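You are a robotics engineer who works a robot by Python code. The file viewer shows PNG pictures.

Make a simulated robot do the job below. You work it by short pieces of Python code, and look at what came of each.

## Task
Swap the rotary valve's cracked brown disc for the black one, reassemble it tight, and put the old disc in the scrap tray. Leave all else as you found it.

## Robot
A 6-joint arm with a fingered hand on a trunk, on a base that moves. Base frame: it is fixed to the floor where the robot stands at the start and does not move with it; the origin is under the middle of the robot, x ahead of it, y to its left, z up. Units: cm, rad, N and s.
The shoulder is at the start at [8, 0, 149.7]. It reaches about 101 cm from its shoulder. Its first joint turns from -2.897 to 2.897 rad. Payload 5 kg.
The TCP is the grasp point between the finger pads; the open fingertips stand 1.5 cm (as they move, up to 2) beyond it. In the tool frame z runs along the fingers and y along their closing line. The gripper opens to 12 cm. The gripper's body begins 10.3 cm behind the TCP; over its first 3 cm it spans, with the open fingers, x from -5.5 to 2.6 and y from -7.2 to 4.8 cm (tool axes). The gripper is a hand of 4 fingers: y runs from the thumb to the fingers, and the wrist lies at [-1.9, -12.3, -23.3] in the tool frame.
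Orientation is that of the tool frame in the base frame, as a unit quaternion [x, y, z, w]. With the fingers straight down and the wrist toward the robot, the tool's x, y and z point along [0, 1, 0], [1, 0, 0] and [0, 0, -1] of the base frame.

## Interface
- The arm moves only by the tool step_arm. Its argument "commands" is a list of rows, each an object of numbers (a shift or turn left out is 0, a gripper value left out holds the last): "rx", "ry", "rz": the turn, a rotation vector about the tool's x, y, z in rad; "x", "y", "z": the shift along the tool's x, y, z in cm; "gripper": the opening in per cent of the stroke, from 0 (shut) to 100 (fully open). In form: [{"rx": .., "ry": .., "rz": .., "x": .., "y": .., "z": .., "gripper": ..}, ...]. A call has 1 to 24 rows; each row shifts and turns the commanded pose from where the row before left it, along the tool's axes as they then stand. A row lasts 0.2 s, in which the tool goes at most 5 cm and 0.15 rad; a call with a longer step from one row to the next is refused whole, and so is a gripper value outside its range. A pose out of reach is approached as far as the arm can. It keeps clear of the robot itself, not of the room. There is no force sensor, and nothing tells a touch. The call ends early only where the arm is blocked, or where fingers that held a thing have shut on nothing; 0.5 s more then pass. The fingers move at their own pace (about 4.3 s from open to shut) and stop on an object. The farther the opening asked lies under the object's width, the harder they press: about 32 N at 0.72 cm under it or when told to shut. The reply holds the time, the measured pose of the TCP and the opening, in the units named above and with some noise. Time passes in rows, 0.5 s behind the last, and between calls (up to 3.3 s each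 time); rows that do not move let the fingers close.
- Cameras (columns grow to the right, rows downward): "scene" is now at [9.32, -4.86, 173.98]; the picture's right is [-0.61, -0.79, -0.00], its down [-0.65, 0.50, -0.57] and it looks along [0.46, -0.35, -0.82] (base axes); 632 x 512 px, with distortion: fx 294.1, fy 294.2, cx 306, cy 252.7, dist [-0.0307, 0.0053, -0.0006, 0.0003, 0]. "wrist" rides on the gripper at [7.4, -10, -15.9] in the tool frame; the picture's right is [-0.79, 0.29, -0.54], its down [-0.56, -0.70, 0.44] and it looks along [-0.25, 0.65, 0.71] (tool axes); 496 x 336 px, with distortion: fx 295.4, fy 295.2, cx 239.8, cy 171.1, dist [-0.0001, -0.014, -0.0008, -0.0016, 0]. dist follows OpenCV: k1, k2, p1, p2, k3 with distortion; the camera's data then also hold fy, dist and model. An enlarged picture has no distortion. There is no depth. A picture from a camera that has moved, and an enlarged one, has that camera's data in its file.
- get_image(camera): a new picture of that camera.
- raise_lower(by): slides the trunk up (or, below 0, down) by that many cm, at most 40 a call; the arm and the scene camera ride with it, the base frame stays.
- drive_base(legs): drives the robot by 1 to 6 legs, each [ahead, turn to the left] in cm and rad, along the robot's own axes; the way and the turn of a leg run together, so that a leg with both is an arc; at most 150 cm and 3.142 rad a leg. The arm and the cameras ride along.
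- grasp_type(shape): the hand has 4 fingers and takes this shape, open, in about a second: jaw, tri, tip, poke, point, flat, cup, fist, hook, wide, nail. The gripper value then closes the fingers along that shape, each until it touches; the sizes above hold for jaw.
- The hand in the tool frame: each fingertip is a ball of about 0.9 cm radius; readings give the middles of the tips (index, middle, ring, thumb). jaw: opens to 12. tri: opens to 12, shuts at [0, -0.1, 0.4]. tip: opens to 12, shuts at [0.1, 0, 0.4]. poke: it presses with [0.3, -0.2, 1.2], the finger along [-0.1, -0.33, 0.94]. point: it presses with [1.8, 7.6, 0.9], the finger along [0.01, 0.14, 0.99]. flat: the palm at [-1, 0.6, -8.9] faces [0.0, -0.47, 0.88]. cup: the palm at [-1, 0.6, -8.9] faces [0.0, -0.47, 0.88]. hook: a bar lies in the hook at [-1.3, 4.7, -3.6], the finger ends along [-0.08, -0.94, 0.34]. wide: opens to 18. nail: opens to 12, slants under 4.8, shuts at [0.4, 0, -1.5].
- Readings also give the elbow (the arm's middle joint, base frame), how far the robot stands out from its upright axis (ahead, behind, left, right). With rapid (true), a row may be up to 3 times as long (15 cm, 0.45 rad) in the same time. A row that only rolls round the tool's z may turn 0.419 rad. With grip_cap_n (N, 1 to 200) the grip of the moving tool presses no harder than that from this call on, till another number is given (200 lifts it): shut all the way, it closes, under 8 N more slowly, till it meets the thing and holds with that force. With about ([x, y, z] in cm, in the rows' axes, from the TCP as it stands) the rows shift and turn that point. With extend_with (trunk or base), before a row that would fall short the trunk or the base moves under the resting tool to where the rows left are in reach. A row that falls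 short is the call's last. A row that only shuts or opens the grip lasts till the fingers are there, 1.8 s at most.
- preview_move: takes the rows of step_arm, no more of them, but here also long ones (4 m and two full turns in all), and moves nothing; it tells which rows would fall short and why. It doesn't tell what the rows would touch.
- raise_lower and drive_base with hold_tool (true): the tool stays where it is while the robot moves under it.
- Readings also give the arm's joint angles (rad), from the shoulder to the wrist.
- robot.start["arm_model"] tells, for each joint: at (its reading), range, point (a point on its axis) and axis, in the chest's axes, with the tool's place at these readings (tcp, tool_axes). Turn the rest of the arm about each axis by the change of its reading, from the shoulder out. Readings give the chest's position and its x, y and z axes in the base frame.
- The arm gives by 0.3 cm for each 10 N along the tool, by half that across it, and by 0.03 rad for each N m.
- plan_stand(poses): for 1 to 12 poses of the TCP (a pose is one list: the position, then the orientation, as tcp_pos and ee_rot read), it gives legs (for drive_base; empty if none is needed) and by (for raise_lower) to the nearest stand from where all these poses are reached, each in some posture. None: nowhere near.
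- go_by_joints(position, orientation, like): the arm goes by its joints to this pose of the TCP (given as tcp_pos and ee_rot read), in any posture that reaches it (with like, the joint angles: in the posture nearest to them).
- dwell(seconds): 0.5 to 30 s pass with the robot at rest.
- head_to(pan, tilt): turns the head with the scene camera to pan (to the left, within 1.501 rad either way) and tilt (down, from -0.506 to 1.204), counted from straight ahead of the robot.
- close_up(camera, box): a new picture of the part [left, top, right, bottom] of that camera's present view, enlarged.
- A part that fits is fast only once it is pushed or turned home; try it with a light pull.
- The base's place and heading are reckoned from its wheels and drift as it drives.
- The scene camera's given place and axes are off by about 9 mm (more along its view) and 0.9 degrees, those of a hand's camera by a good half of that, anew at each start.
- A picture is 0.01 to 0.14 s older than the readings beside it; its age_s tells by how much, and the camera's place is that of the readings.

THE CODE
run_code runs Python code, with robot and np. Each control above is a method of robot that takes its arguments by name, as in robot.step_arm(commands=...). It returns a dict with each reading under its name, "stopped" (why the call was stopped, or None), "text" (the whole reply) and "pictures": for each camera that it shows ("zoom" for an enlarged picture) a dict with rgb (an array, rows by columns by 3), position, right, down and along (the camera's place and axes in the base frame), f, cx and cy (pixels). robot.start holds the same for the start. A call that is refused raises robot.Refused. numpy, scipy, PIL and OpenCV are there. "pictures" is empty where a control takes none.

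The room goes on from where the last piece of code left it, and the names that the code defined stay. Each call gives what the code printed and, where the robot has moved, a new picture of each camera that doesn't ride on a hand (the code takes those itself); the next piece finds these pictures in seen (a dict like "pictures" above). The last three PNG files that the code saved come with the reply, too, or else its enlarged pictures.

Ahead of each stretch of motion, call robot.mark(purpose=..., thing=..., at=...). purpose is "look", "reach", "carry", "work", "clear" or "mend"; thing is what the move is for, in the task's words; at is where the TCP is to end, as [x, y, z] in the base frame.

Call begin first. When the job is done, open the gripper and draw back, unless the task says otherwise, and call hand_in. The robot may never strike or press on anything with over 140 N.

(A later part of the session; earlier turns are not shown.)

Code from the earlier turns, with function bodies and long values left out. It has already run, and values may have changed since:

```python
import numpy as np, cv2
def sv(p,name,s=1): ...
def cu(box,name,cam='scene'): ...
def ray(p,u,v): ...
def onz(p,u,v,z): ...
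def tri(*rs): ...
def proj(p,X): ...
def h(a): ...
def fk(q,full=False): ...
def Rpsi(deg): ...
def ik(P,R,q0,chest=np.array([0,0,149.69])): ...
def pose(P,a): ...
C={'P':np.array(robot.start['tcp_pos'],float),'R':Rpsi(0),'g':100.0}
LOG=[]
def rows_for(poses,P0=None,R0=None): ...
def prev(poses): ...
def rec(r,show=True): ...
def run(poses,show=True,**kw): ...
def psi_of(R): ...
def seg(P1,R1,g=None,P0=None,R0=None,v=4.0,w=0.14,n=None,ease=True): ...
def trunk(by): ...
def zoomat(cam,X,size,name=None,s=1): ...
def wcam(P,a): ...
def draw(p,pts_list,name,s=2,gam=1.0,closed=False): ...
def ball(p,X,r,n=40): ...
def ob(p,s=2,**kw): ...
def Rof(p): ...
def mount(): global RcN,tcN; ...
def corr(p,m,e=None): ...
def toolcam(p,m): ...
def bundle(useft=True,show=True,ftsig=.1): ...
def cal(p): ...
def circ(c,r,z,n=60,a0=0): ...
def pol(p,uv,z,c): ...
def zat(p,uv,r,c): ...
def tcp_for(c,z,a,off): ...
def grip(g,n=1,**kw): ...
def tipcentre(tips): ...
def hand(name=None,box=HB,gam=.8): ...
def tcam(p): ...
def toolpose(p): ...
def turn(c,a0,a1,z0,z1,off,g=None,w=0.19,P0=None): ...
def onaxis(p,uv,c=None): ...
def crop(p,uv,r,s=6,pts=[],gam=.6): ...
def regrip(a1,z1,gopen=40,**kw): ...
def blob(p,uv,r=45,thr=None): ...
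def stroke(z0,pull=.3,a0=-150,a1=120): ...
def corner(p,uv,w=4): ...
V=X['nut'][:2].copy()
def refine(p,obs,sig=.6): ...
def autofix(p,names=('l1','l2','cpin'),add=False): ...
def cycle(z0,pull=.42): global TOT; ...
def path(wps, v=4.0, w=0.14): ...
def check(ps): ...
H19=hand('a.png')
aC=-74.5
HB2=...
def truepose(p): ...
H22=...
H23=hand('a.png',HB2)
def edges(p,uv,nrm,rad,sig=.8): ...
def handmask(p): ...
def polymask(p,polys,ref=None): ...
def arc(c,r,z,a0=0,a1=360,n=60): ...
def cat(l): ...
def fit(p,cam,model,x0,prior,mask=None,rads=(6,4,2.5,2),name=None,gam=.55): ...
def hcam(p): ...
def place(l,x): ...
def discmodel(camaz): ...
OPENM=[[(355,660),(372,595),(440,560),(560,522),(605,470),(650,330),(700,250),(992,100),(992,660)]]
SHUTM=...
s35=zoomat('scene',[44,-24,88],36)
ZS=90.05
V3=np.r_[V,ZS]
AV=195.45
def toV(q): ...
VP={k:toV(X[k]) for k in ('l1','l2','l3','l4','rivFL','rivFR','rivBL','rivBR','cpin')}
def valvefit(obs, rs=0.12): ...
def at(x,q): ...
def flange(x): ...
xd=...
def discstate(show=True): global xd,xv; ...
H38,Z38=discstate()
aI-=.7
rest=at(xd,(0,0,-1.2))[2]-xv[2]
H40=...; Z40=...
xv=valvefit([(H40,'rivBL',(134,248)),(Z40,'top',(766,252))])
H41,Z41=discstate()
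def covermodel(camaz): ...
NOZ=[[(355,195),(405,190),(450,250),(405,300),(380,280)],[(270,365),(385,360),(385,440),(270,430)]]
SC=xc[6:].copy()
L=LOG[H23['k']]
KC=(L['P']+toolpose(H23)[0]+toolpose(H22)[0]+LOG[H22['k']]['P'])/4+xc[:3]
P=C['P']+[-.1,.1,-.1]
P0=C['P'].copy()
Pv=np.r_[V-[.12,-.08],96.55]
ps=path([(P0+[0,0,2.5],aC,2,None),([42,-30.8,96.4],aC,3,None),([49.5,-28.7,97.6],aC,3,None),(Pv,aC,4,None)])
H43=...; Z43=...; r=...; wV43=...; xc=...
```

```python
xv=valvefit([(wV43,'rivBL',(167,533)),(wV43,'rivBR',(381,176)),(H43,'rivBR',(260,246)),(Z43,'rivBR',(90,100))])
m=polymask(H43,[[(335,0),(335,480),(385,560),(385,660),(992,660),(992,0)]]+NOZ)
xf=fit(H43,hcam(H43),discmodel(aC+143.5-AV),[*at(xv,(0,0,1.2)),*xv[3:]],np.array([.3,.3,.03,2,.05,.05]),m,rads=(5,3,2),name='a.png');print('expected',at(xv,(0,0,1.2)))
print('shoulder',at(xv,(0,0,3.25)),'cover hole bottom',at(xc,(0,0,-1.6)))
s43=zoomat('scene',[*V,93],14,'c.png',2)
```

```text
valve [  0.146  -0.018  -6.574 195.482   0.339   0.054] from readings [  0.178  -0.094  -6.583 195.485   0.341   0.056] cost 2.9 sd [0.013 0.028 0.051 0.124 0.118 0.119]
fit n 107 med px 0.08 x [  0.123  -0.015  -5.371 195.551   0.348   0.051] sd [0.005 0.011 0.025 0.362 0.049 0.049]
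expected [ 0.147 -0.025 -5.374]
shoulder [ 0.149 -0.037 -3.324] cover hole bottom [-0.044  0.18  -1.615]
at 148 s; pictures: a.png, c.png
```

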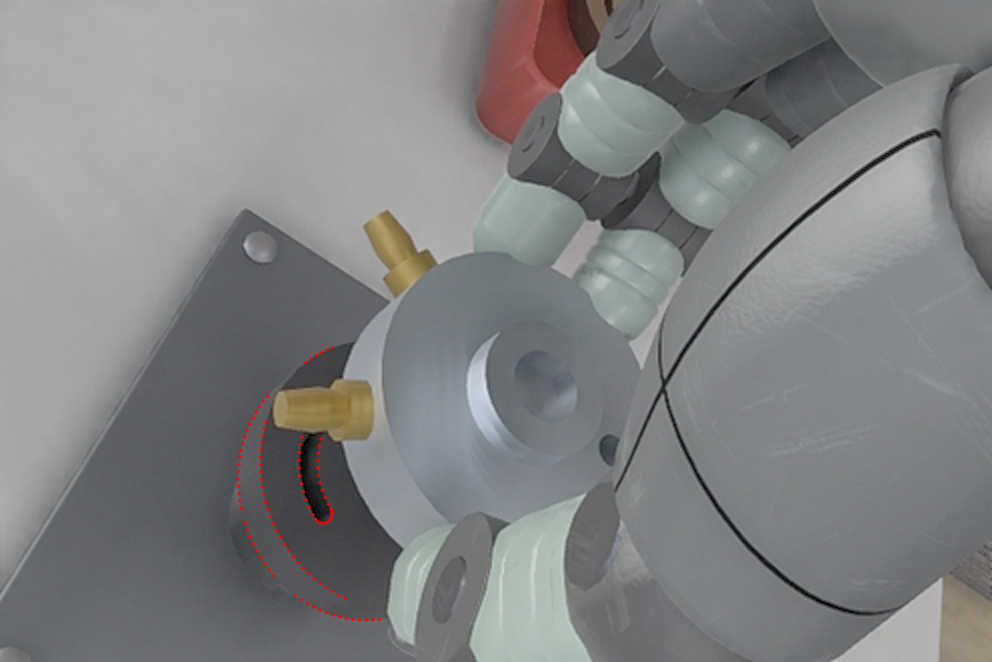

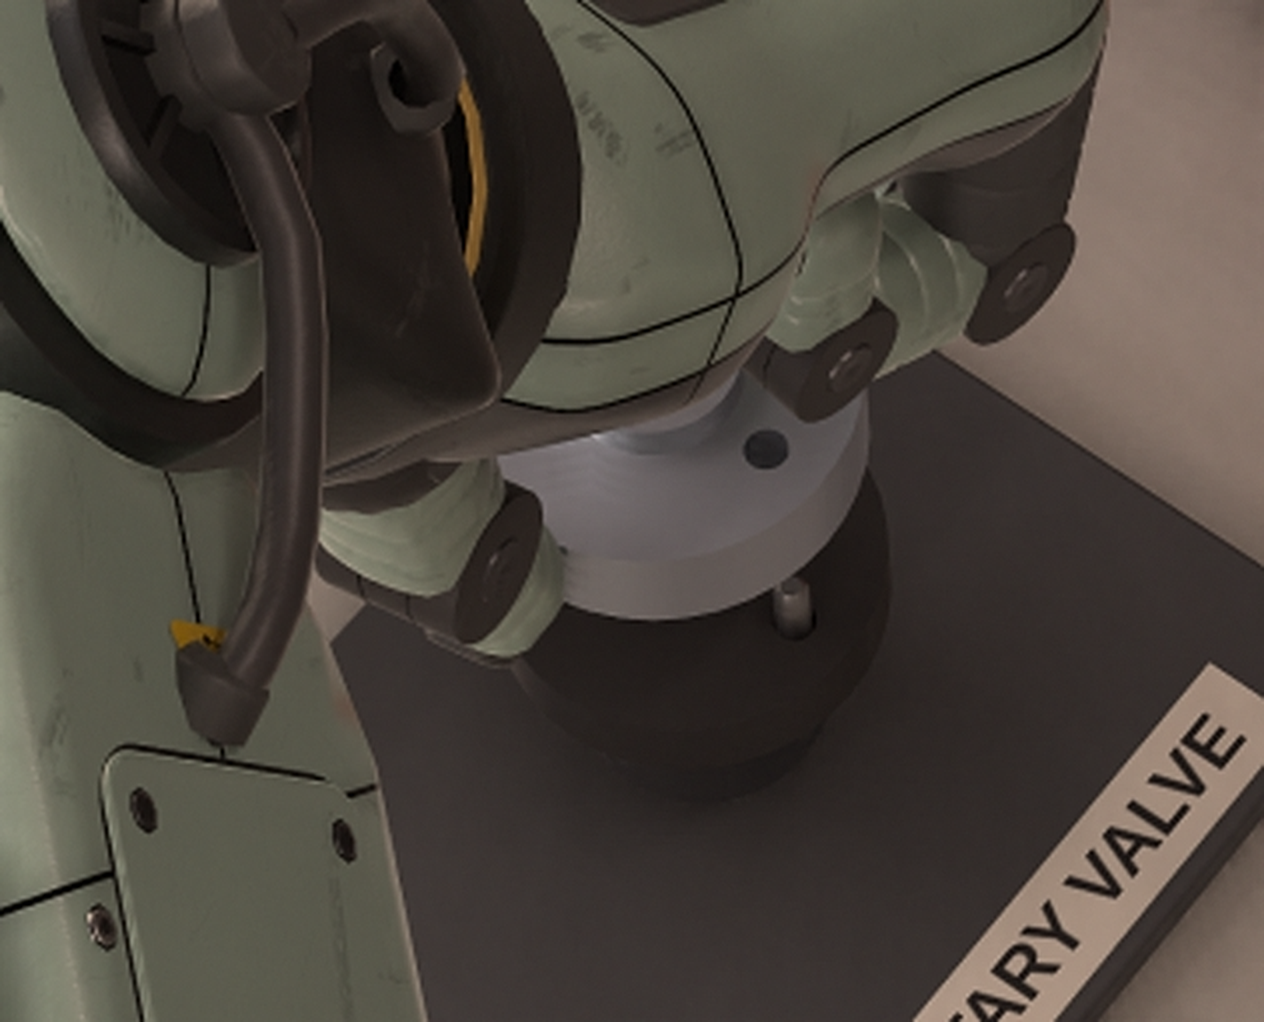

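```python
aI=aC-.45;P0=C['P'].copy()
r=run(path([(P0+[.17,-.2,-.3],aI,2,None),(P0+[.17,-.2,-1.45],aI,3,None)]))
RIV=[VP[k] for k in ('rivBL','rivBR','rivFL','rivFR')]
def rivet(p,uv,rr=.42):
    cam=hcam(p);z=xv[2]-3.13;c=onz(cam,*h(uv),z)
    x=fit(p,cam,lambda x:arc(x[:2],x[2],z,n=32),[c[0],c[1],rr],np.array([1,1,.02]),rads=(6,4,2.5,2))
    return (proj(cam,np.r_[x[:2],z])[0]+.25)*2
def coverstate(extra=[]):
    global xc
    Hh=hand('b.png',HB2);w=zoomat('wrist',[50,-28.7,88],18,'c.png',2);Z=hand(None,[170,175,280,265])
    xc=fit(Z,hcam(Z),covermodel(aC+143.5-AV),xc,np.array([1,1,1,3,3,3]),polymask(Z,SHUTM+NOZ+extra,H43)|handmask(Z),rads=(8,6,4,2.5,2),name='a.png')
    return Hh,w,Z
H44,wV44,Z44=coverstate()
```

```text
rows [2, 3] 5
t 149.0 stop None P [ 51.99 -28.31  95.22] err [ 0.224 -0.034  0.12 ] rot err deg [-0.454 -0.06  -0.232] open 4.59
  tips [[1.22, 3.05, 0.53], [-1.03, 3.04, 0.51], [-3.39, -0.49, -7.86], [-0.04, -3.72, 0.36]] chest [-0.07, -0.01, 155.69]
fit n 135 med px 0.1 x [ -0.018   0.161  -0.013 195.542   0.765   0.84 ] sd [0.002 0.007 0.009 0.16  0.087 0.095]
at 149 s; pictures: scene, b.png, c.png, a.png
```

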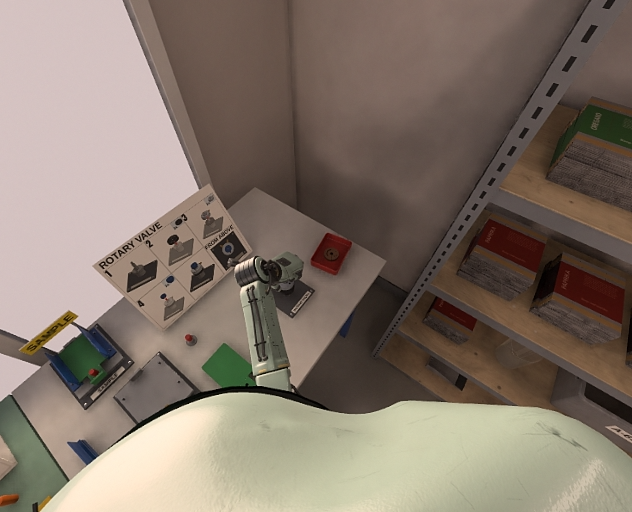

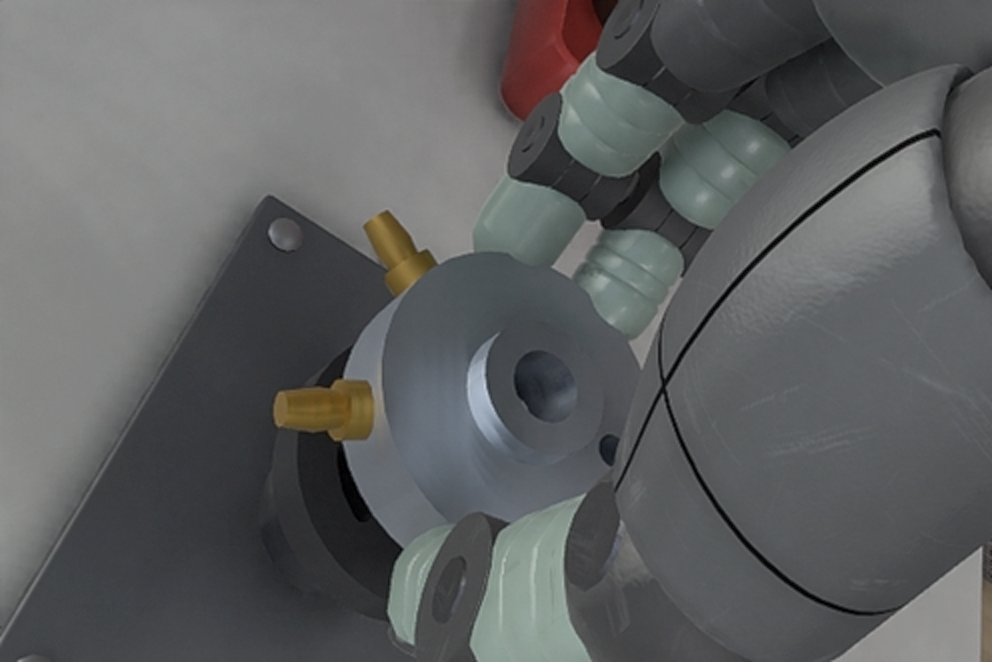

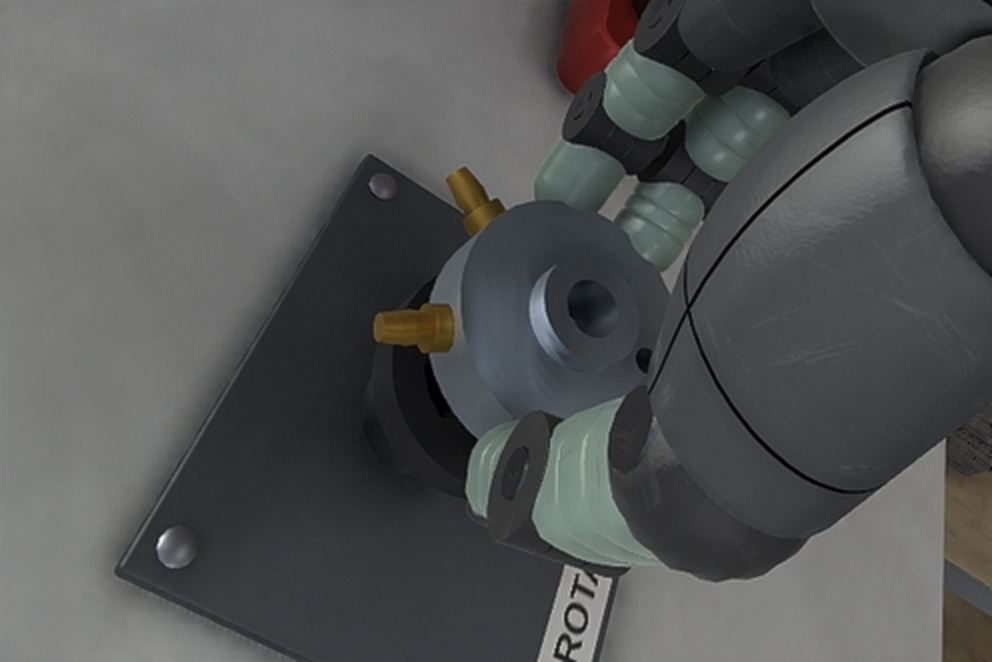

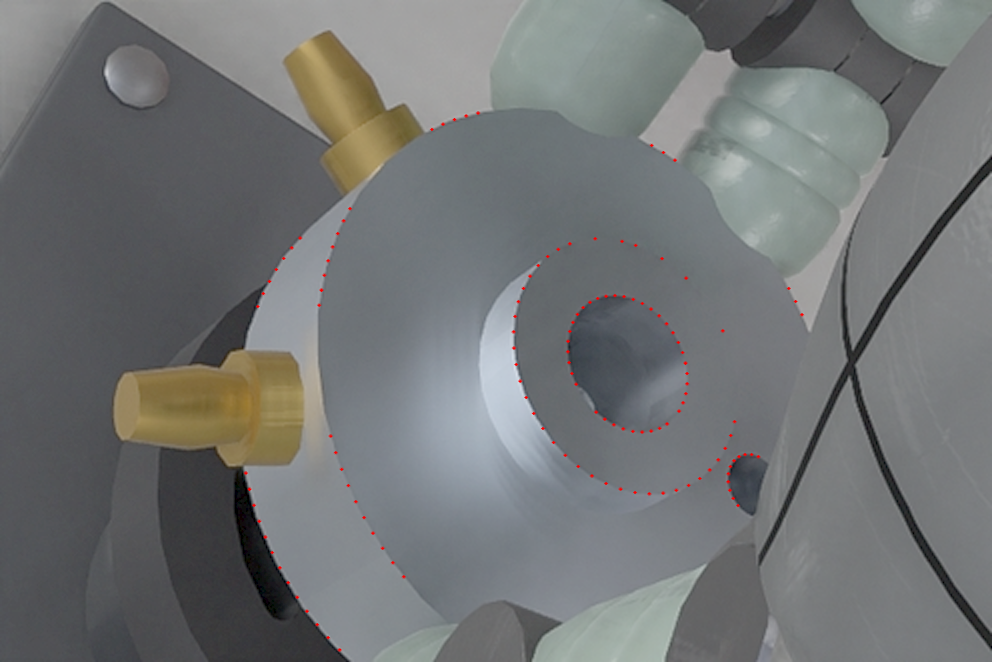

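```python
xv=valvefit([(wV44,'rivBL',(176,547)),(wV44,'rivBR',(382.5,186)),(H44,'rivBR',(285,234)),(Z44,'rivBR',(137,76))])
m=polymask(H44,[[(335,0),(335,480),(385,560),(385,660),(992,660),(992,0)]]+NOZ)
xf=fit(H44,hcam(H44),discmodel(aC+143.5-AV),[*at(xv,(0,0,1.2)),*xv[3:]],np.array([.3,.3,.03,2,.05,.05]),m,rads=(5,3,2));print('expected',at(xv,(0,0,1.2)))
print('shoulder',at(xv,(0,0,3.25)),'cover hole bottom',at(xc,(0,0,-1.6)))
```

```text
valve [ -0.157   0.138  -5.045 195.514   0.45    0.015] from readings [ -0.165   0.11   -5.146 195.601   0.474   0.032] cost 2.6 sd [0.013 0.028 0.049 0.123 0.118 0.119]
fit n 55 med px 0.06 x [ -0.182   0.141  -3.847 196.051   0.45    0.016] sd [0.008 0.013 0.029 1.124 0.049 0.05 ]
expected [-0.156  0.128 -3.845]
shoulder [-0.156  0.112 -1.795] cover hole bottom [-0.041  0.182 -1.612]
at 149 s; pictures: none, as the robot has not moved
```

```python
P0=C['P'].copy();rest=at(xc,(0,0,-1.6))[2]-at(xv,(0,0,1.2))[2];print('to go',rest)
d=np.array([-.12,-.06,0]);SHAFT=[[(515,365),(580,325),(605,375),(545,420)]]
def fine(): return abs(xc[2]+.015)<.08 and r['tcp_pos'][2]-C['P'][2]<.3 and np.hypot(xc[4],xc[5])<2
r=run(path([(P0+d+[0,0,-.08],aI,2,None),(P0+d+[0,0,-.9],aI,4,None)]))
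H45,wV45,Z45=coverstate(SHAFT)
if fine():
    r=run(path([(P0+d+[0,0,-1.7],aI,4,None)]))
    H46,wV46,Z46=coverstate(SHAFT)
    if fine():
        r=run(path([(P0+d+[0,0,-rest-.08],aI,3,None)]))
        H47,wV47,Z47=coverstate(SHAFT)
```

```text
to go 2.233134002035512
rows [2, 4] 6
t 150.6 stop None P [ 51.87 -28.43  94.41] err [ 0.224 -0.094  0.21 ] rot err deg [-0.455 -0.06  -0.103] open 4.59
  tips [[1.17, 2.99, 0.5], [-1.03, 3.04, 0.51], [-3.39, -0.49, -7.86], [-0.04, -3.72, 0.36]] chest [-0.07, -0.01, 155.69]
fit n 125 med px 0.12 x [ -0.016   0.171  -0.011 194.89    0.648   0.966] sd [0.002 0.007 0.009 0.172 0.089 0.095]
rows [4] 4
t 151.7 stop None P [ 51.73 -28.39  93.42] err [ 0.084 -0.054  0.02 ] rot err deg [-0.455 -0.06  -0.103] open 4.59
  tips [[1.17, 2.99, 0.5], [-1.07, 3.01, 0.38], [-3.39, -0.49, -7.86], [0.02, -3.76, 0.38]] chest [-0.07, 0.0, 155.69]
fit n 128 med px 0.12 x [ -0.015   0.177  -0.012 194.713   0.608   1.007] sd [0.002 0.007 0.009 0.162 0.089 0.094]
rows [3] 3
t 152.5 stop None P [ 51.8  -28.49  92.85] err [ 0.154 -0.154  0.063] rot err deg [-0.454 -0.06  -0.232] open 4.59
  tips [[1.17, 2.99, 0.5], [-1.07, 3.01, 0.38], [-3.39, -0.49, -7.86], [0.02, -3.76, 0.38]] chest [-0.09, 0.0, 155.69]
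fit n 126 med px 0.12 x [ -0.023   0.176  -0.011 194.791   0.669   0.303] sd [0.002 0.007 0.009 0.173 0.088 0.094]
at 153 s; pictures: scene, b.png, c.png, a.png
```

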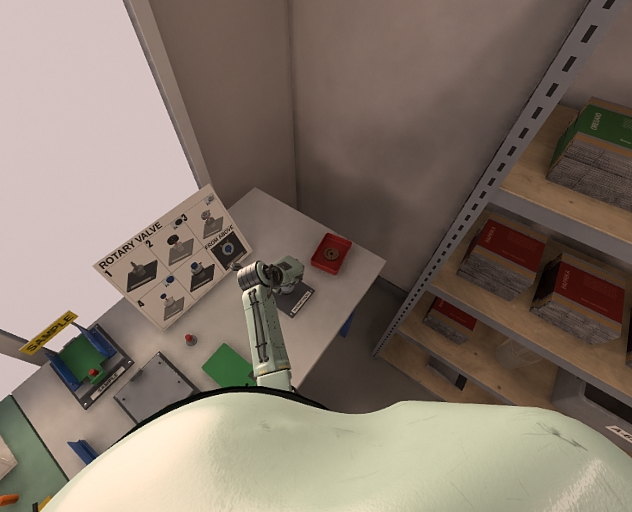

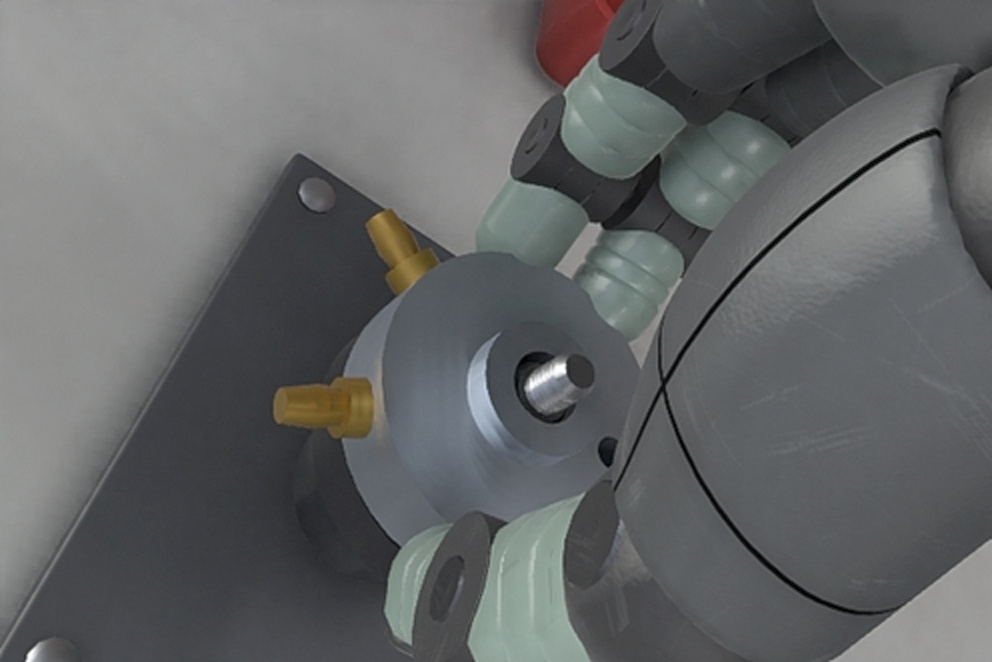

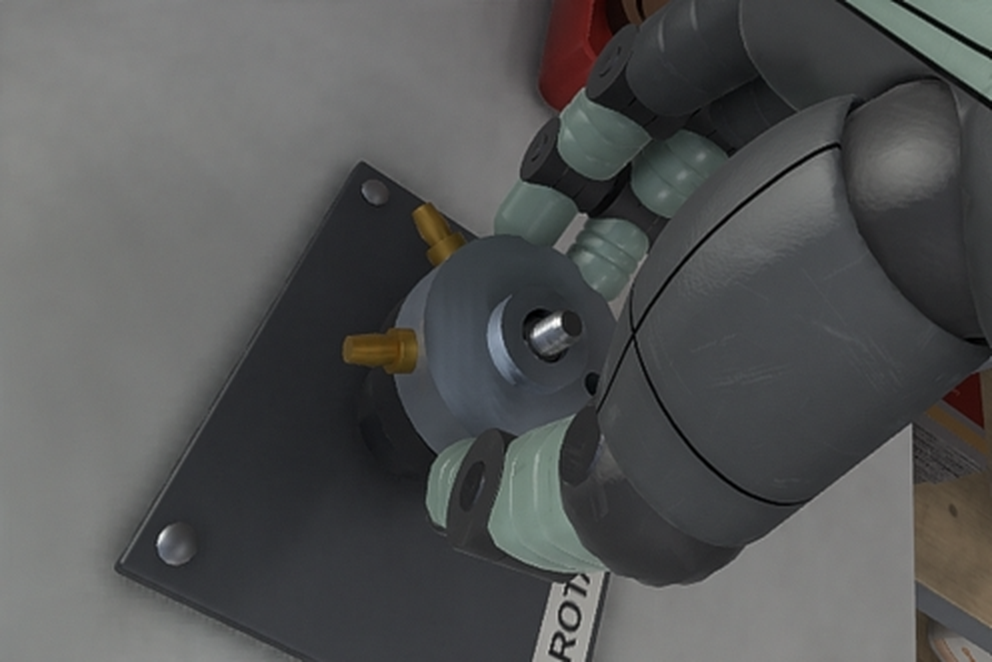

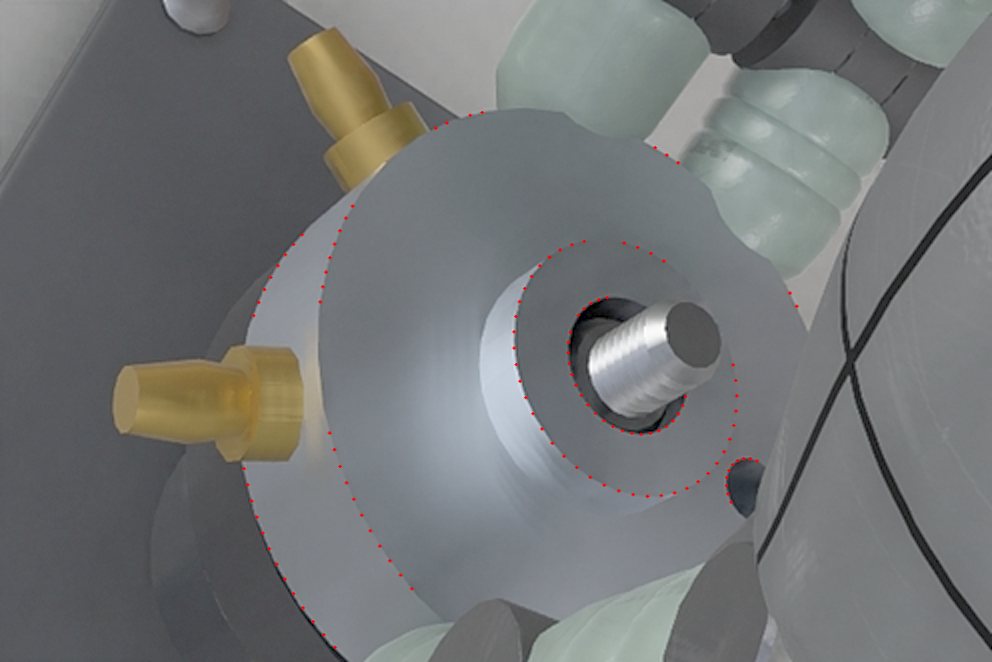

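```python
xv=valvefit([(wV47,'rivBL',(176.5,543)),(wV47,'rivBR',(374,192)),(H47,'rivBR',(316,194)),(Z47,'top',(692,334))]);print('gap',at(xc,(0,0,-1.6))[2]-at(xv,(0,0,1.2))[2])
def gon(R,z,a0=-999,a1=999):
    P=[];T=[]
    for k in range(12):
        mid=30*k+15
        if not any(a0<=mid+s<=a1 for s in (-720,-360,0,360,720)): continue
        A=R*np.array([np.cos(np.radians(30*k)),np.sin(np.radians(30*k)),0]);B=R*np.array([np.cos(np.radians(30*k+30)),np.sin(np.radians(30*k+30)),0])
        for s in np.linspace(.15,.85,7): P.append(A+(B-A)*s+[0,0,z]);T.append((B-A)/np.linalg.norm(B-A))
    return np.array(P),np.array(T)
def nutmodel(camaz):
    def m(x):
        rh,hb=x[6:] if len(x)>6 else SN
        return place([gon(1.6,0),gon(1.6,-hb,camaz-75,camaz+75),arc((0,0),rh,0,n=30)],x)
    return m
def nutfit(p,x0,mask,prior=[1,1,1,8,3,3],rads=(8,6,4,2.5,2),name='a.png'):
    return fit(p,hcam(p),nutmodel(psi_of(LOG[p['k']]['Rc'])+143.5-x0[3]),x0,np.array(prior),mask,rads=rads,name=name)
c=onz(hcam(H19),*h((516.2,320)),.17)
xn=nutfit(H19,[*c,15,0,0,.42,1.2],None,[1,1,1,8,.3,.3,.05,.1]);SN=xn[6:].copy()
NC=(LOG[H19['k']]['P']+toolpose(H19)[0])/2+xn[:3];print('nut',NC,onz(cal(s35),*h((369,561)),87.87))
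robot.mark(purpose='clear',thing='grey cover on the rotary valve',at=[*V,97])
r=grip(62)
P0=C['P'].copy();aN=30+((xn[3]-15+15)%30-15);P=tcp_for(NC,NC[2]-.15,aN,[0,.05])-[.08,0,.05]
ps=path([(P0+[0,0,3.4],aI+6,2,None),(P0+[-1,4,4.4],aI+28,3,None),([P[0],P[1]-.5,93.5],aN-30,6,42),([P[0],P[1],90],aN-6,3,42),(P,aN,3,None)])
if check(ps):
    robot.mark(purpose='reach',thing='blue nut of the rotary valve',at=P.tolist())
    r=run(ps);H48=hand('b.png')
    c=onz(hcam(H48),*h(blob(H48,(516,320),60)),.15);xn=nutfit(H48,[*c,xn[3],0,0],None,[1,1,1,8,.3,.3])
```

```text
valve [ -0.057   0.267  -2.767 195.674   0.502   0.05 ] from readings [ -0.111   0.325  -2.78  195.667   0.457   0.065] cost 1.2 sd [0.01  0.026 0.036 0.137 0.097 0.094]
gap -0.043718728467964096
fit n 143 med px 0.07 x [-0.039  0.089  0.18  16.788 -0.089  0.088  0.431  1.203] sd [0.02  0.002 0.025 0.47  0.18  0.18  0.003 0.01 ]
nut [ 48.256 -14.653  87.933] [ 48.262 -14.748  87.87 ]
t 154.1 stop None P [ 51.81 -28.5   92.87] err [ 0.164 -0.164  0.083] rot err deg [-0.455 -0.06  -0.103] open 7.5
  tips [[1.12, 4.64, 0.5], [-1.08, 4.64, 0.5], [-3.35, -0.83, -6.58], [-0.02, -4.86, 0.38]] chest [-0.08, -0.01, 155.69]
rows [2, 3, 7, 4, 3] 19
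every row is in reach
t 158.2 stop None P [ 48.35 -14.7   87.63] err [ 0.216 -0.02  -0.103] rot err deg [-0.512  0.023 -0.198] open 5.12
  tips [[1.08, 3.38, 0.44], [-1.09, 3.35, 0.39], [-3.31, -0.76, -6.53], [0.03, -3.5, 0.43]] chest [-0.08, -0.01, 155.69]
fit n 145 med px 0.07 x [-0.103  0.074  0.179 16.822  0.248  0.11 ] sd [0.013 0.002 0.017 0.471 0.179 0.149]
at 158 s; pictures: scene, b.png, a.png
```

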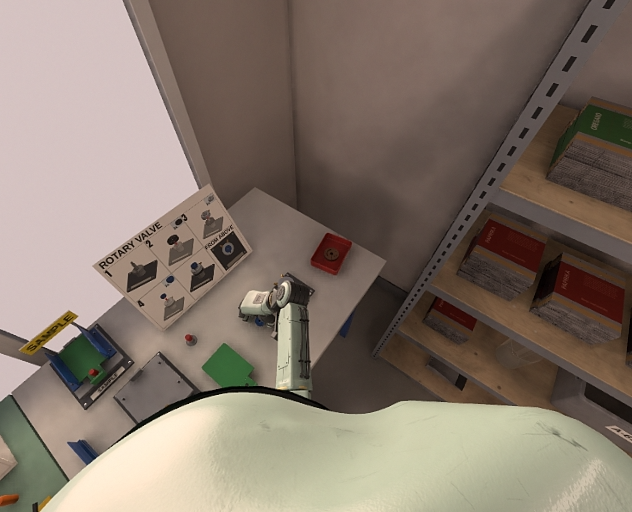

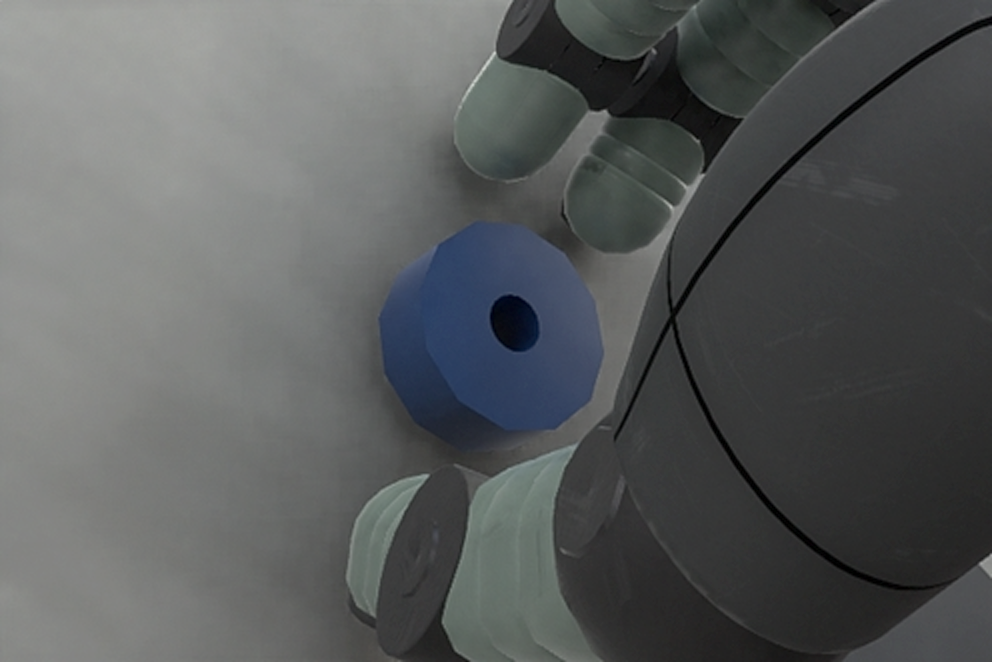

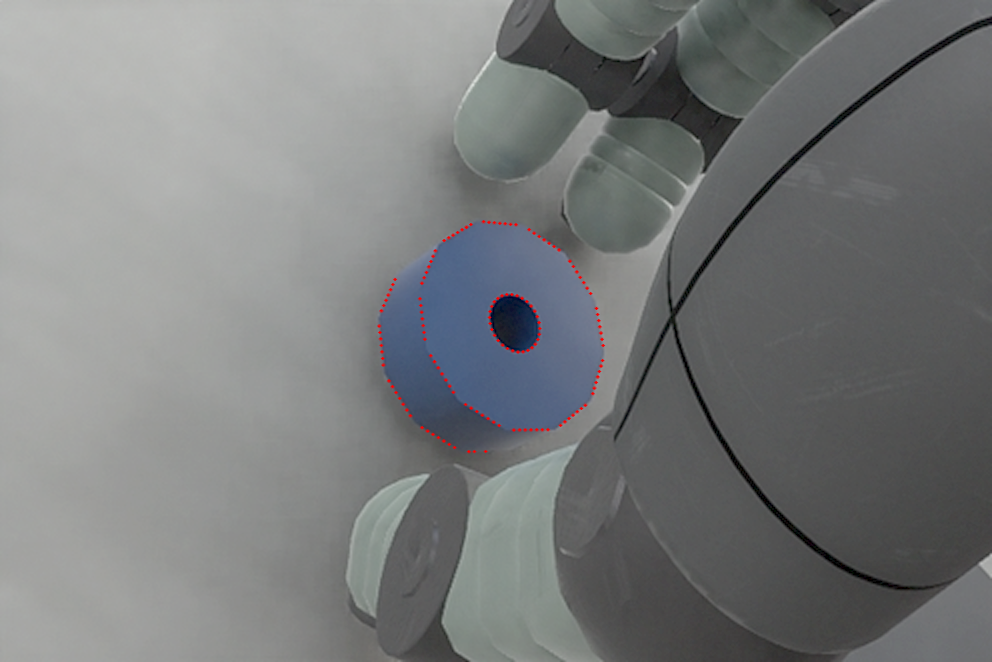

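```python
P=C['P']+[-.08,.05,0]
r=run([(P,C['R'],35),(P,C['R'],0),(P,C['R'],0)],grip_cap_n=16)
assert 1.8<r['opening']<3.2
NUTM=[[(385,660),(388,430),(425,390),(480,368),(530,380),(610,368),(625,330),(660,250),(992,100),(992,660)]]
P0=C['P'].copy();Pv=np.r_[V+[.0,-.2],96.45]
ps=path([(P0+[0,0,2.5],aN+4,2,None),([49.8,-20.5,96.6],60,4,None),([51.4,-26.8,97.3],85,4,None),(Pv,105,4,None)])
if check(ps):
    robot.mark(purpose='carry',thing='blue nut onto the rotary valve',at=[*V,95.6])
    r=run(ps);H49=hand('b.png');wV49=zoomat('wrist',[50.5,-28.7,89],15,'c.png',2);ZB=[195,190,280,255];Z49=hand(None,ZB)
    c=onz(hcam(H49),*h(blob(H49,(516,320),60)),.18);xn=nutfit(Z49,[*c,xn[3]+105-aN,0,0],polymask(Z49,NUTM,H49)|handmask(Z49))
```

```text
t 160.7 stop None P [ 48.23 -14.75  87.86] err [ 0.176 -0.12   0.127] rot err deg [-0.568 -0.077 -0.198] open 2.35
  tips [[1.27, 2.0, 0.52], [-1.07, 2.03, 0.37], [-3.35, -0.73, -7.35], [-0.01, -2.26, 0.29]] chest [-0.08, 0.0, 155.69]
rows [2, 4, 4, 4] 14
every row is in reach
t 164.0 stop None P [ 51.81 -28.28  96.5 ] err [0.094 0.076 0.05 ] rot err deg [-0.469  0.054 -0.182] open 2.22
  tips [[1.15, 1.96, 0.5], [-1.18, 1.92, 0.4], [-3.23, -0.49, -7.75], [0.05, -2.37, 0.37]] chest [-0.09, -0.04, 155.69]
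fit n 80 med px 0.08 x [-0.054  0.021  0.157 90.001  0.125 -0.214] sd [0.003 0.011 0.015 0.335 0.141 0.139]
at 164 s; pictures: scene, b.png, c.png, a.png
```

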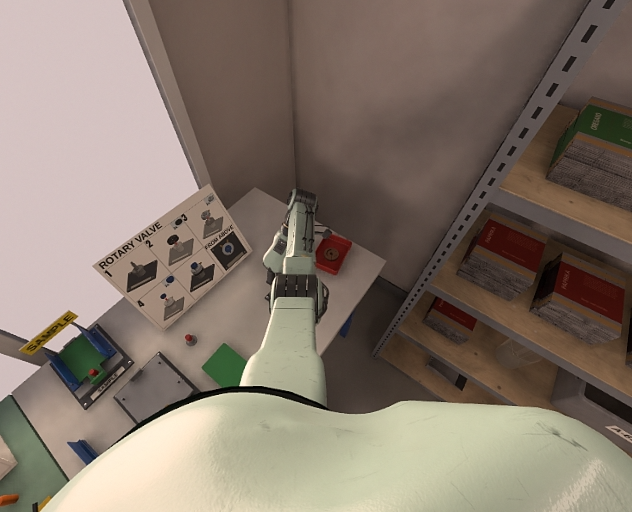

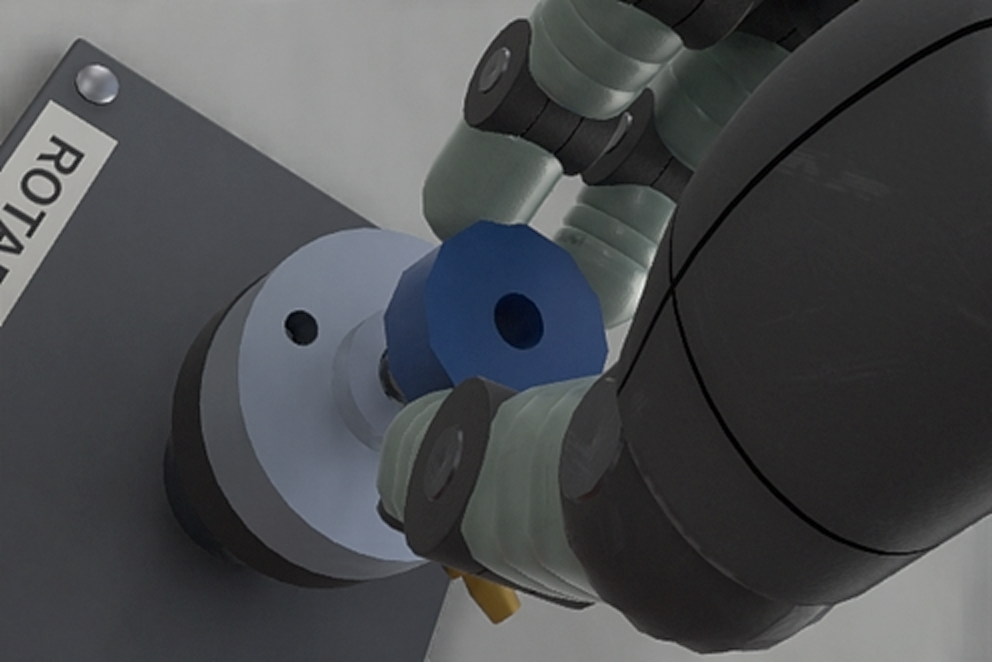

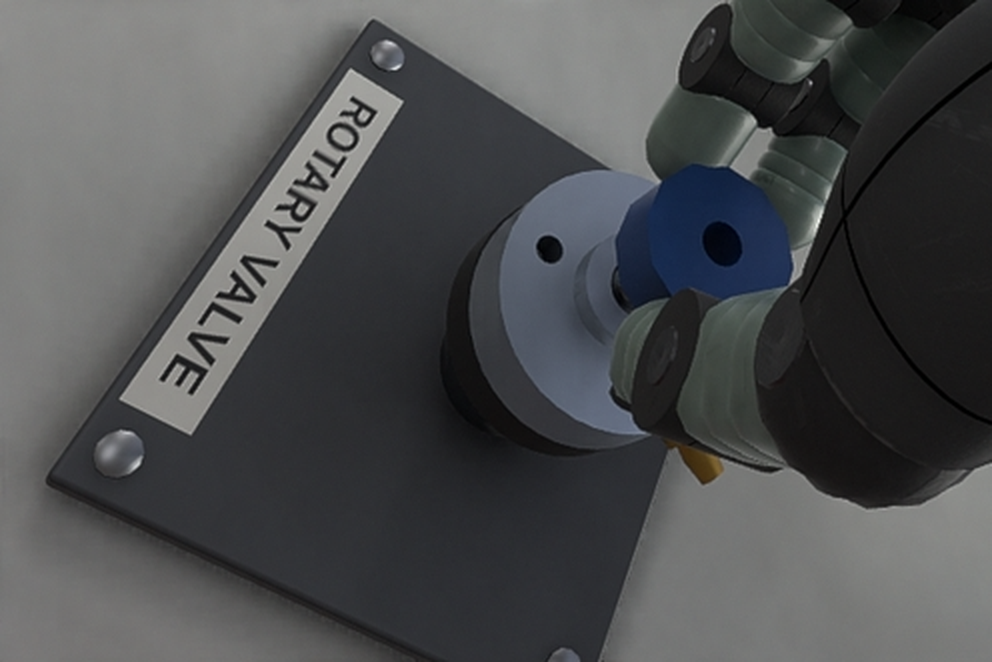

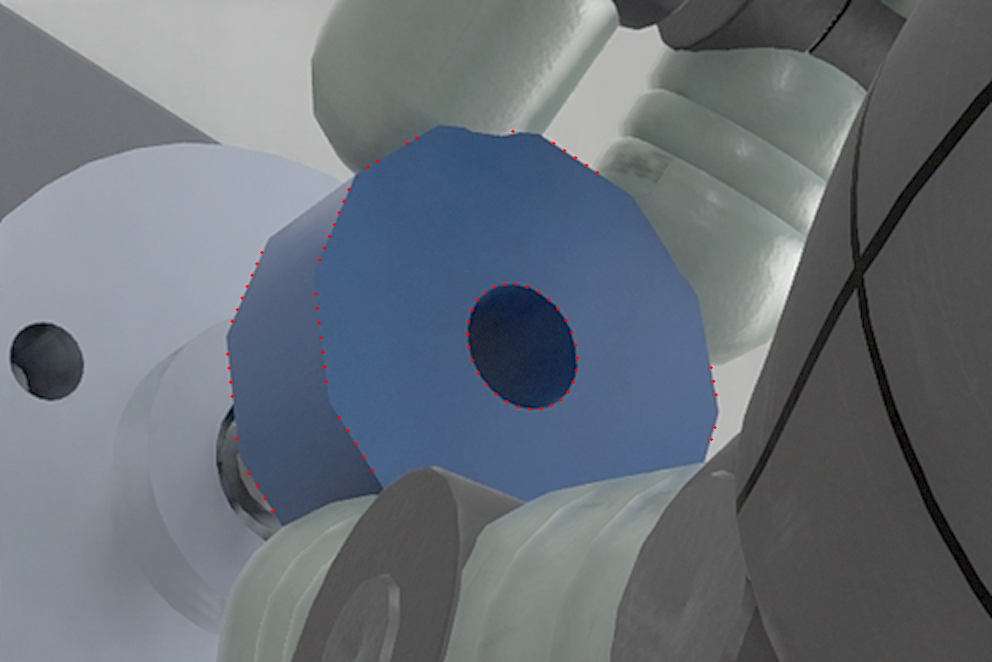

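```python
xv=valvefit([(wV49,'rivFL',(387,55)),(wV49,'rivFR',(119,453))]+[(wV49,n,corner(wV49,a)) for n,a in (('l1',(404,101)),('l2',(352,68)),('l3',(119,398)),('l4',(191,435)))]+[(H49,'rivFL',(97,83))])
NM2=[[(375,0),(375,225),(435,245),(375,310),(370,520),(420,570),(420,660),(992,660),(992,0)]]
def coverfit(p,x0,name=None): return fit(p,hcam(p),covermodel(psi_of(LOG[p['k']]['Rc'])+143.5-AV),x0,np.array([.3,.3,.1,2,.1,.1]),polymask(p,NM2),rads=(10,6,3,2),name=name)
xc=coverfit(H49,[*at(xv,(0,0,2.8)),*xv[3:]],'a.png');print('expected',at(xv,(0,0,2.8)))
print('shaft top',at(xv,(0,0,4.37)),'nut bottom',at(xn,(0,0,-1.8)))
```

```text
valve [ -0.165   0.233  -6.526 195.618   0.416  -0.032] from readings [ -0.14    0.18   -6.517 195.621   0.425  -0.034] cost 1.9 sd [0.011 0.018 0.045 0.09  0.118 0.118]
fit n 141 med px 0.07 x [ -0.107   0.237  -3.752 195.283   0.408  -0.047] sd [0.004 0.012 0.025 0.192 0.082 0.087]
expected [-0.167  0.212 -3.726]
shaft top [-0.168  0.201 -2.156] nut bottom [-0.048  0.025 -1.643]
at 164 s; pictures: a.png
```

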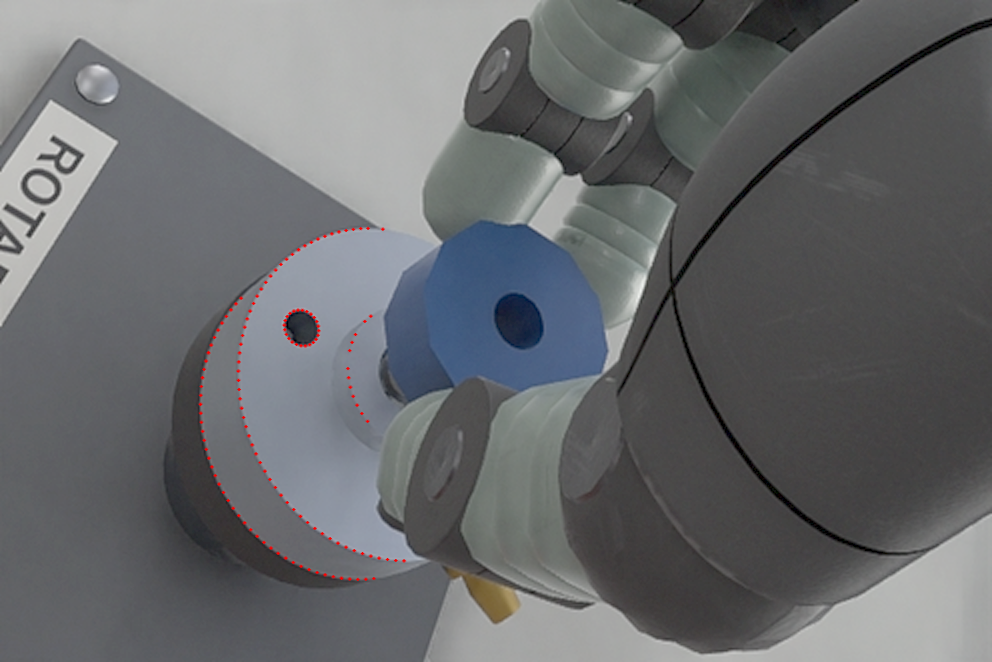

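```python
def autovalve(w,xprev,names=('l1','l2','l3','l4')):
    obs=[]
    for n in names:
        uv=(proj(hcam(w),at(xprev,VP[n]))[0]+.25)*2;obs.append((w,n,corner(w,corner(w,uv,9),4)))
    return valvefit(obs)
def nutstate():
    global xn,xv,xc
    Hh=hand('b.png');w=zoomat('wrist',[50.5,-28.7,89],15);Z=hand(None,ZB)
    xn=nutfit(Z,xn,polymask(Z,NUTM,H49)|handmask(Z))
    L=LOG[-1];xv=autovalve(w,np.r_[V3-(L['P']+toolpose(w)[0])/2,xv[3:]])
    xc=coverfit(Hh,[*at(xv,(0,0,2.8)),*xv[3:]])
    print('shaft top - nut bottom',at(xv,(0,0,4.37))-at(xn,(0,0,-1.8)),'by cover',at(xc,(0,0,1.57))-[.04,.02,0]-at(xn,(0,0,-1.8)))
    return Hh,w,Z
P0=C['P'].copy()
r=run(path([(P0+[-.11,.17,-.33],105,3,None)]))
H50,wV50,Z50=nutstate()
```

```text
rows [3] 3
t 165.1 stop None P [ 51.74 -28.12  96.15] err [0.134 0.066 0.03 ] rot err deg [-0.341 -0.045 -0.182] open 2.23
  tips [[1.15, 1.96, 0.5], [-1.18, 1.92, 0.4], [-3.23, -0.49, -7.75], [0.05, -2.37, 0.37]] chest [-0.08, -0.01, 155.69]
fit n 83 med px 0.08 x [-0.056  0.006  0.161 90.037  0.508 -0.179] sd [0.003 0.01  0.014 0.323 0.134 0.136]
valve [  0.017   0.1    -6.083 195.691   0.371   0.039] from readings [  0.005  -0.005  -6.132 195.657   0.368   0.025] cost 1.8 sd [0.015 0.024 0.057 0.13  0.119 0.118]
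fit n 137 med px 0.08 x [  0.06    0.112  -3.329 195.25    0.381   0.005] sd [0.004 0.012 0.026 0.194 0.082 0.087]
shaft top - nut bottom [ 0.071  0.05  -0.074] by cover [ 0.07  0.06 -0.12]
at 165 s; pictures: scene, b.png, a.png
```

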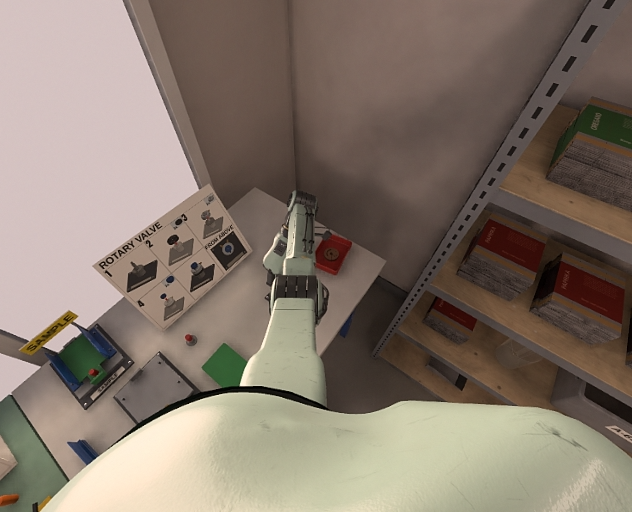

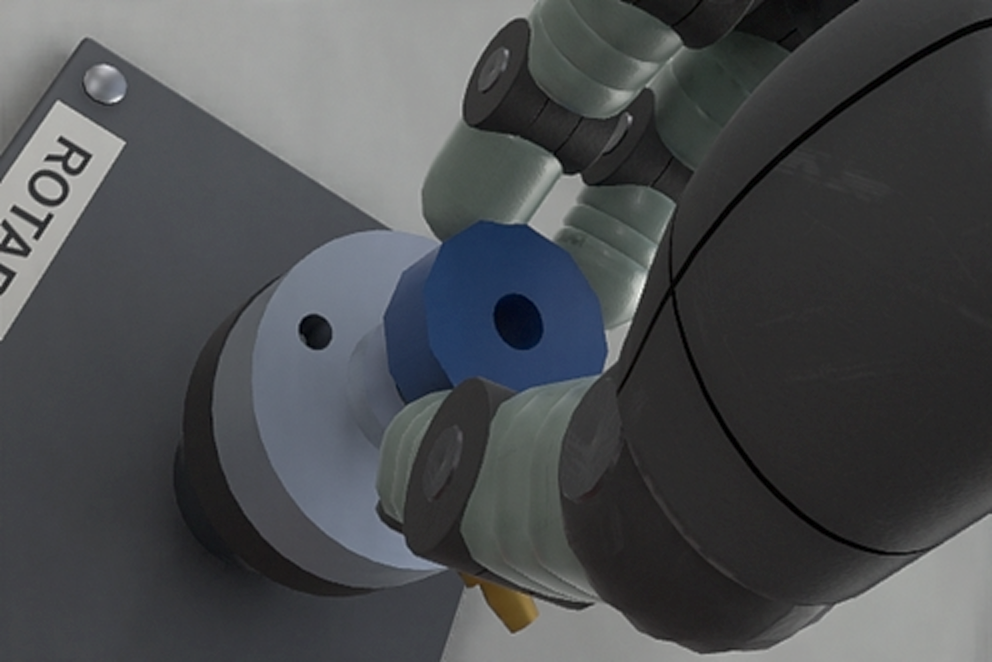

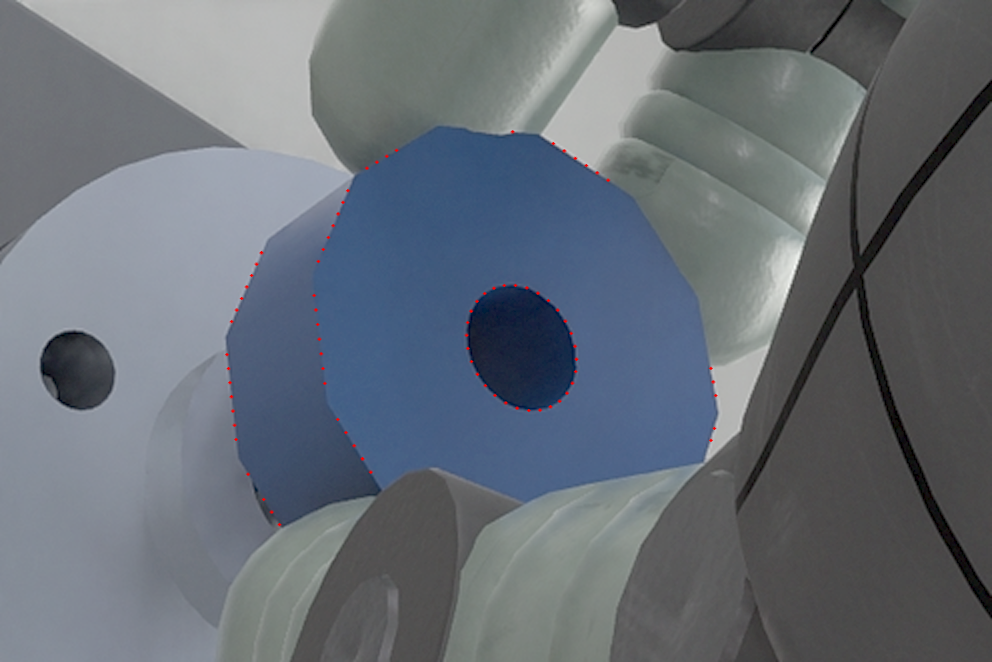

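```python
P0=C['P'].copy()
r=run(path([(P0+[.06,.04,-.05],105,1,None),(P0+[.06,.04,-.75],105,4,None)]))
H51,wV51,Z51=nutstate();print('nut top',xn[2]-xv[2]+ZS,xn[2]-xc[2]+ZS+2.8)
```

```text
rows [1, 4] 5
t 166.5 stop None P [ 51.93 -28.21  95.56] err [ 0.264 -0.064  0.19 ] rot err deg [-0.341 -0.045 -0.182] open 2.38
  tips [[1.15, 1.96, 0.5], [-1.18, 1.92, 0.4], [-3.23, -0.49, -7.75], [0.12, -2.24, 0.32]] chest [-0.12, 0.0, 155.69]
fit n 85 med px 0.08 x [-0.048  0.077  0.222 90.22   0.258  0.068] sd [0.003 0.01  0.013 0.327 0.133 0.132]
valve [ -0.044   0.115  -5.482 195.682   0.354   0.028] from readings [ -0.147   0.086  -5.509 195.65    0.355   0.019] cost 1.4 sd [0.015 0.024 0.057 0.13  0.119 0.118]
fit n 119 med px 0.07 x [ -0.002   0.123  -2.7   195.309   0.364  -0.012] sd [0.004 0.015 0.031 0.21  0.084 0.087]
shaft top - nut bottom [0.007 0.003 0.466] by cover [0.008 0.007 0.448]
nut top 95.75383864896773 95.77156486126624
at 166 s; pictures: scene, b.png, a.png
```

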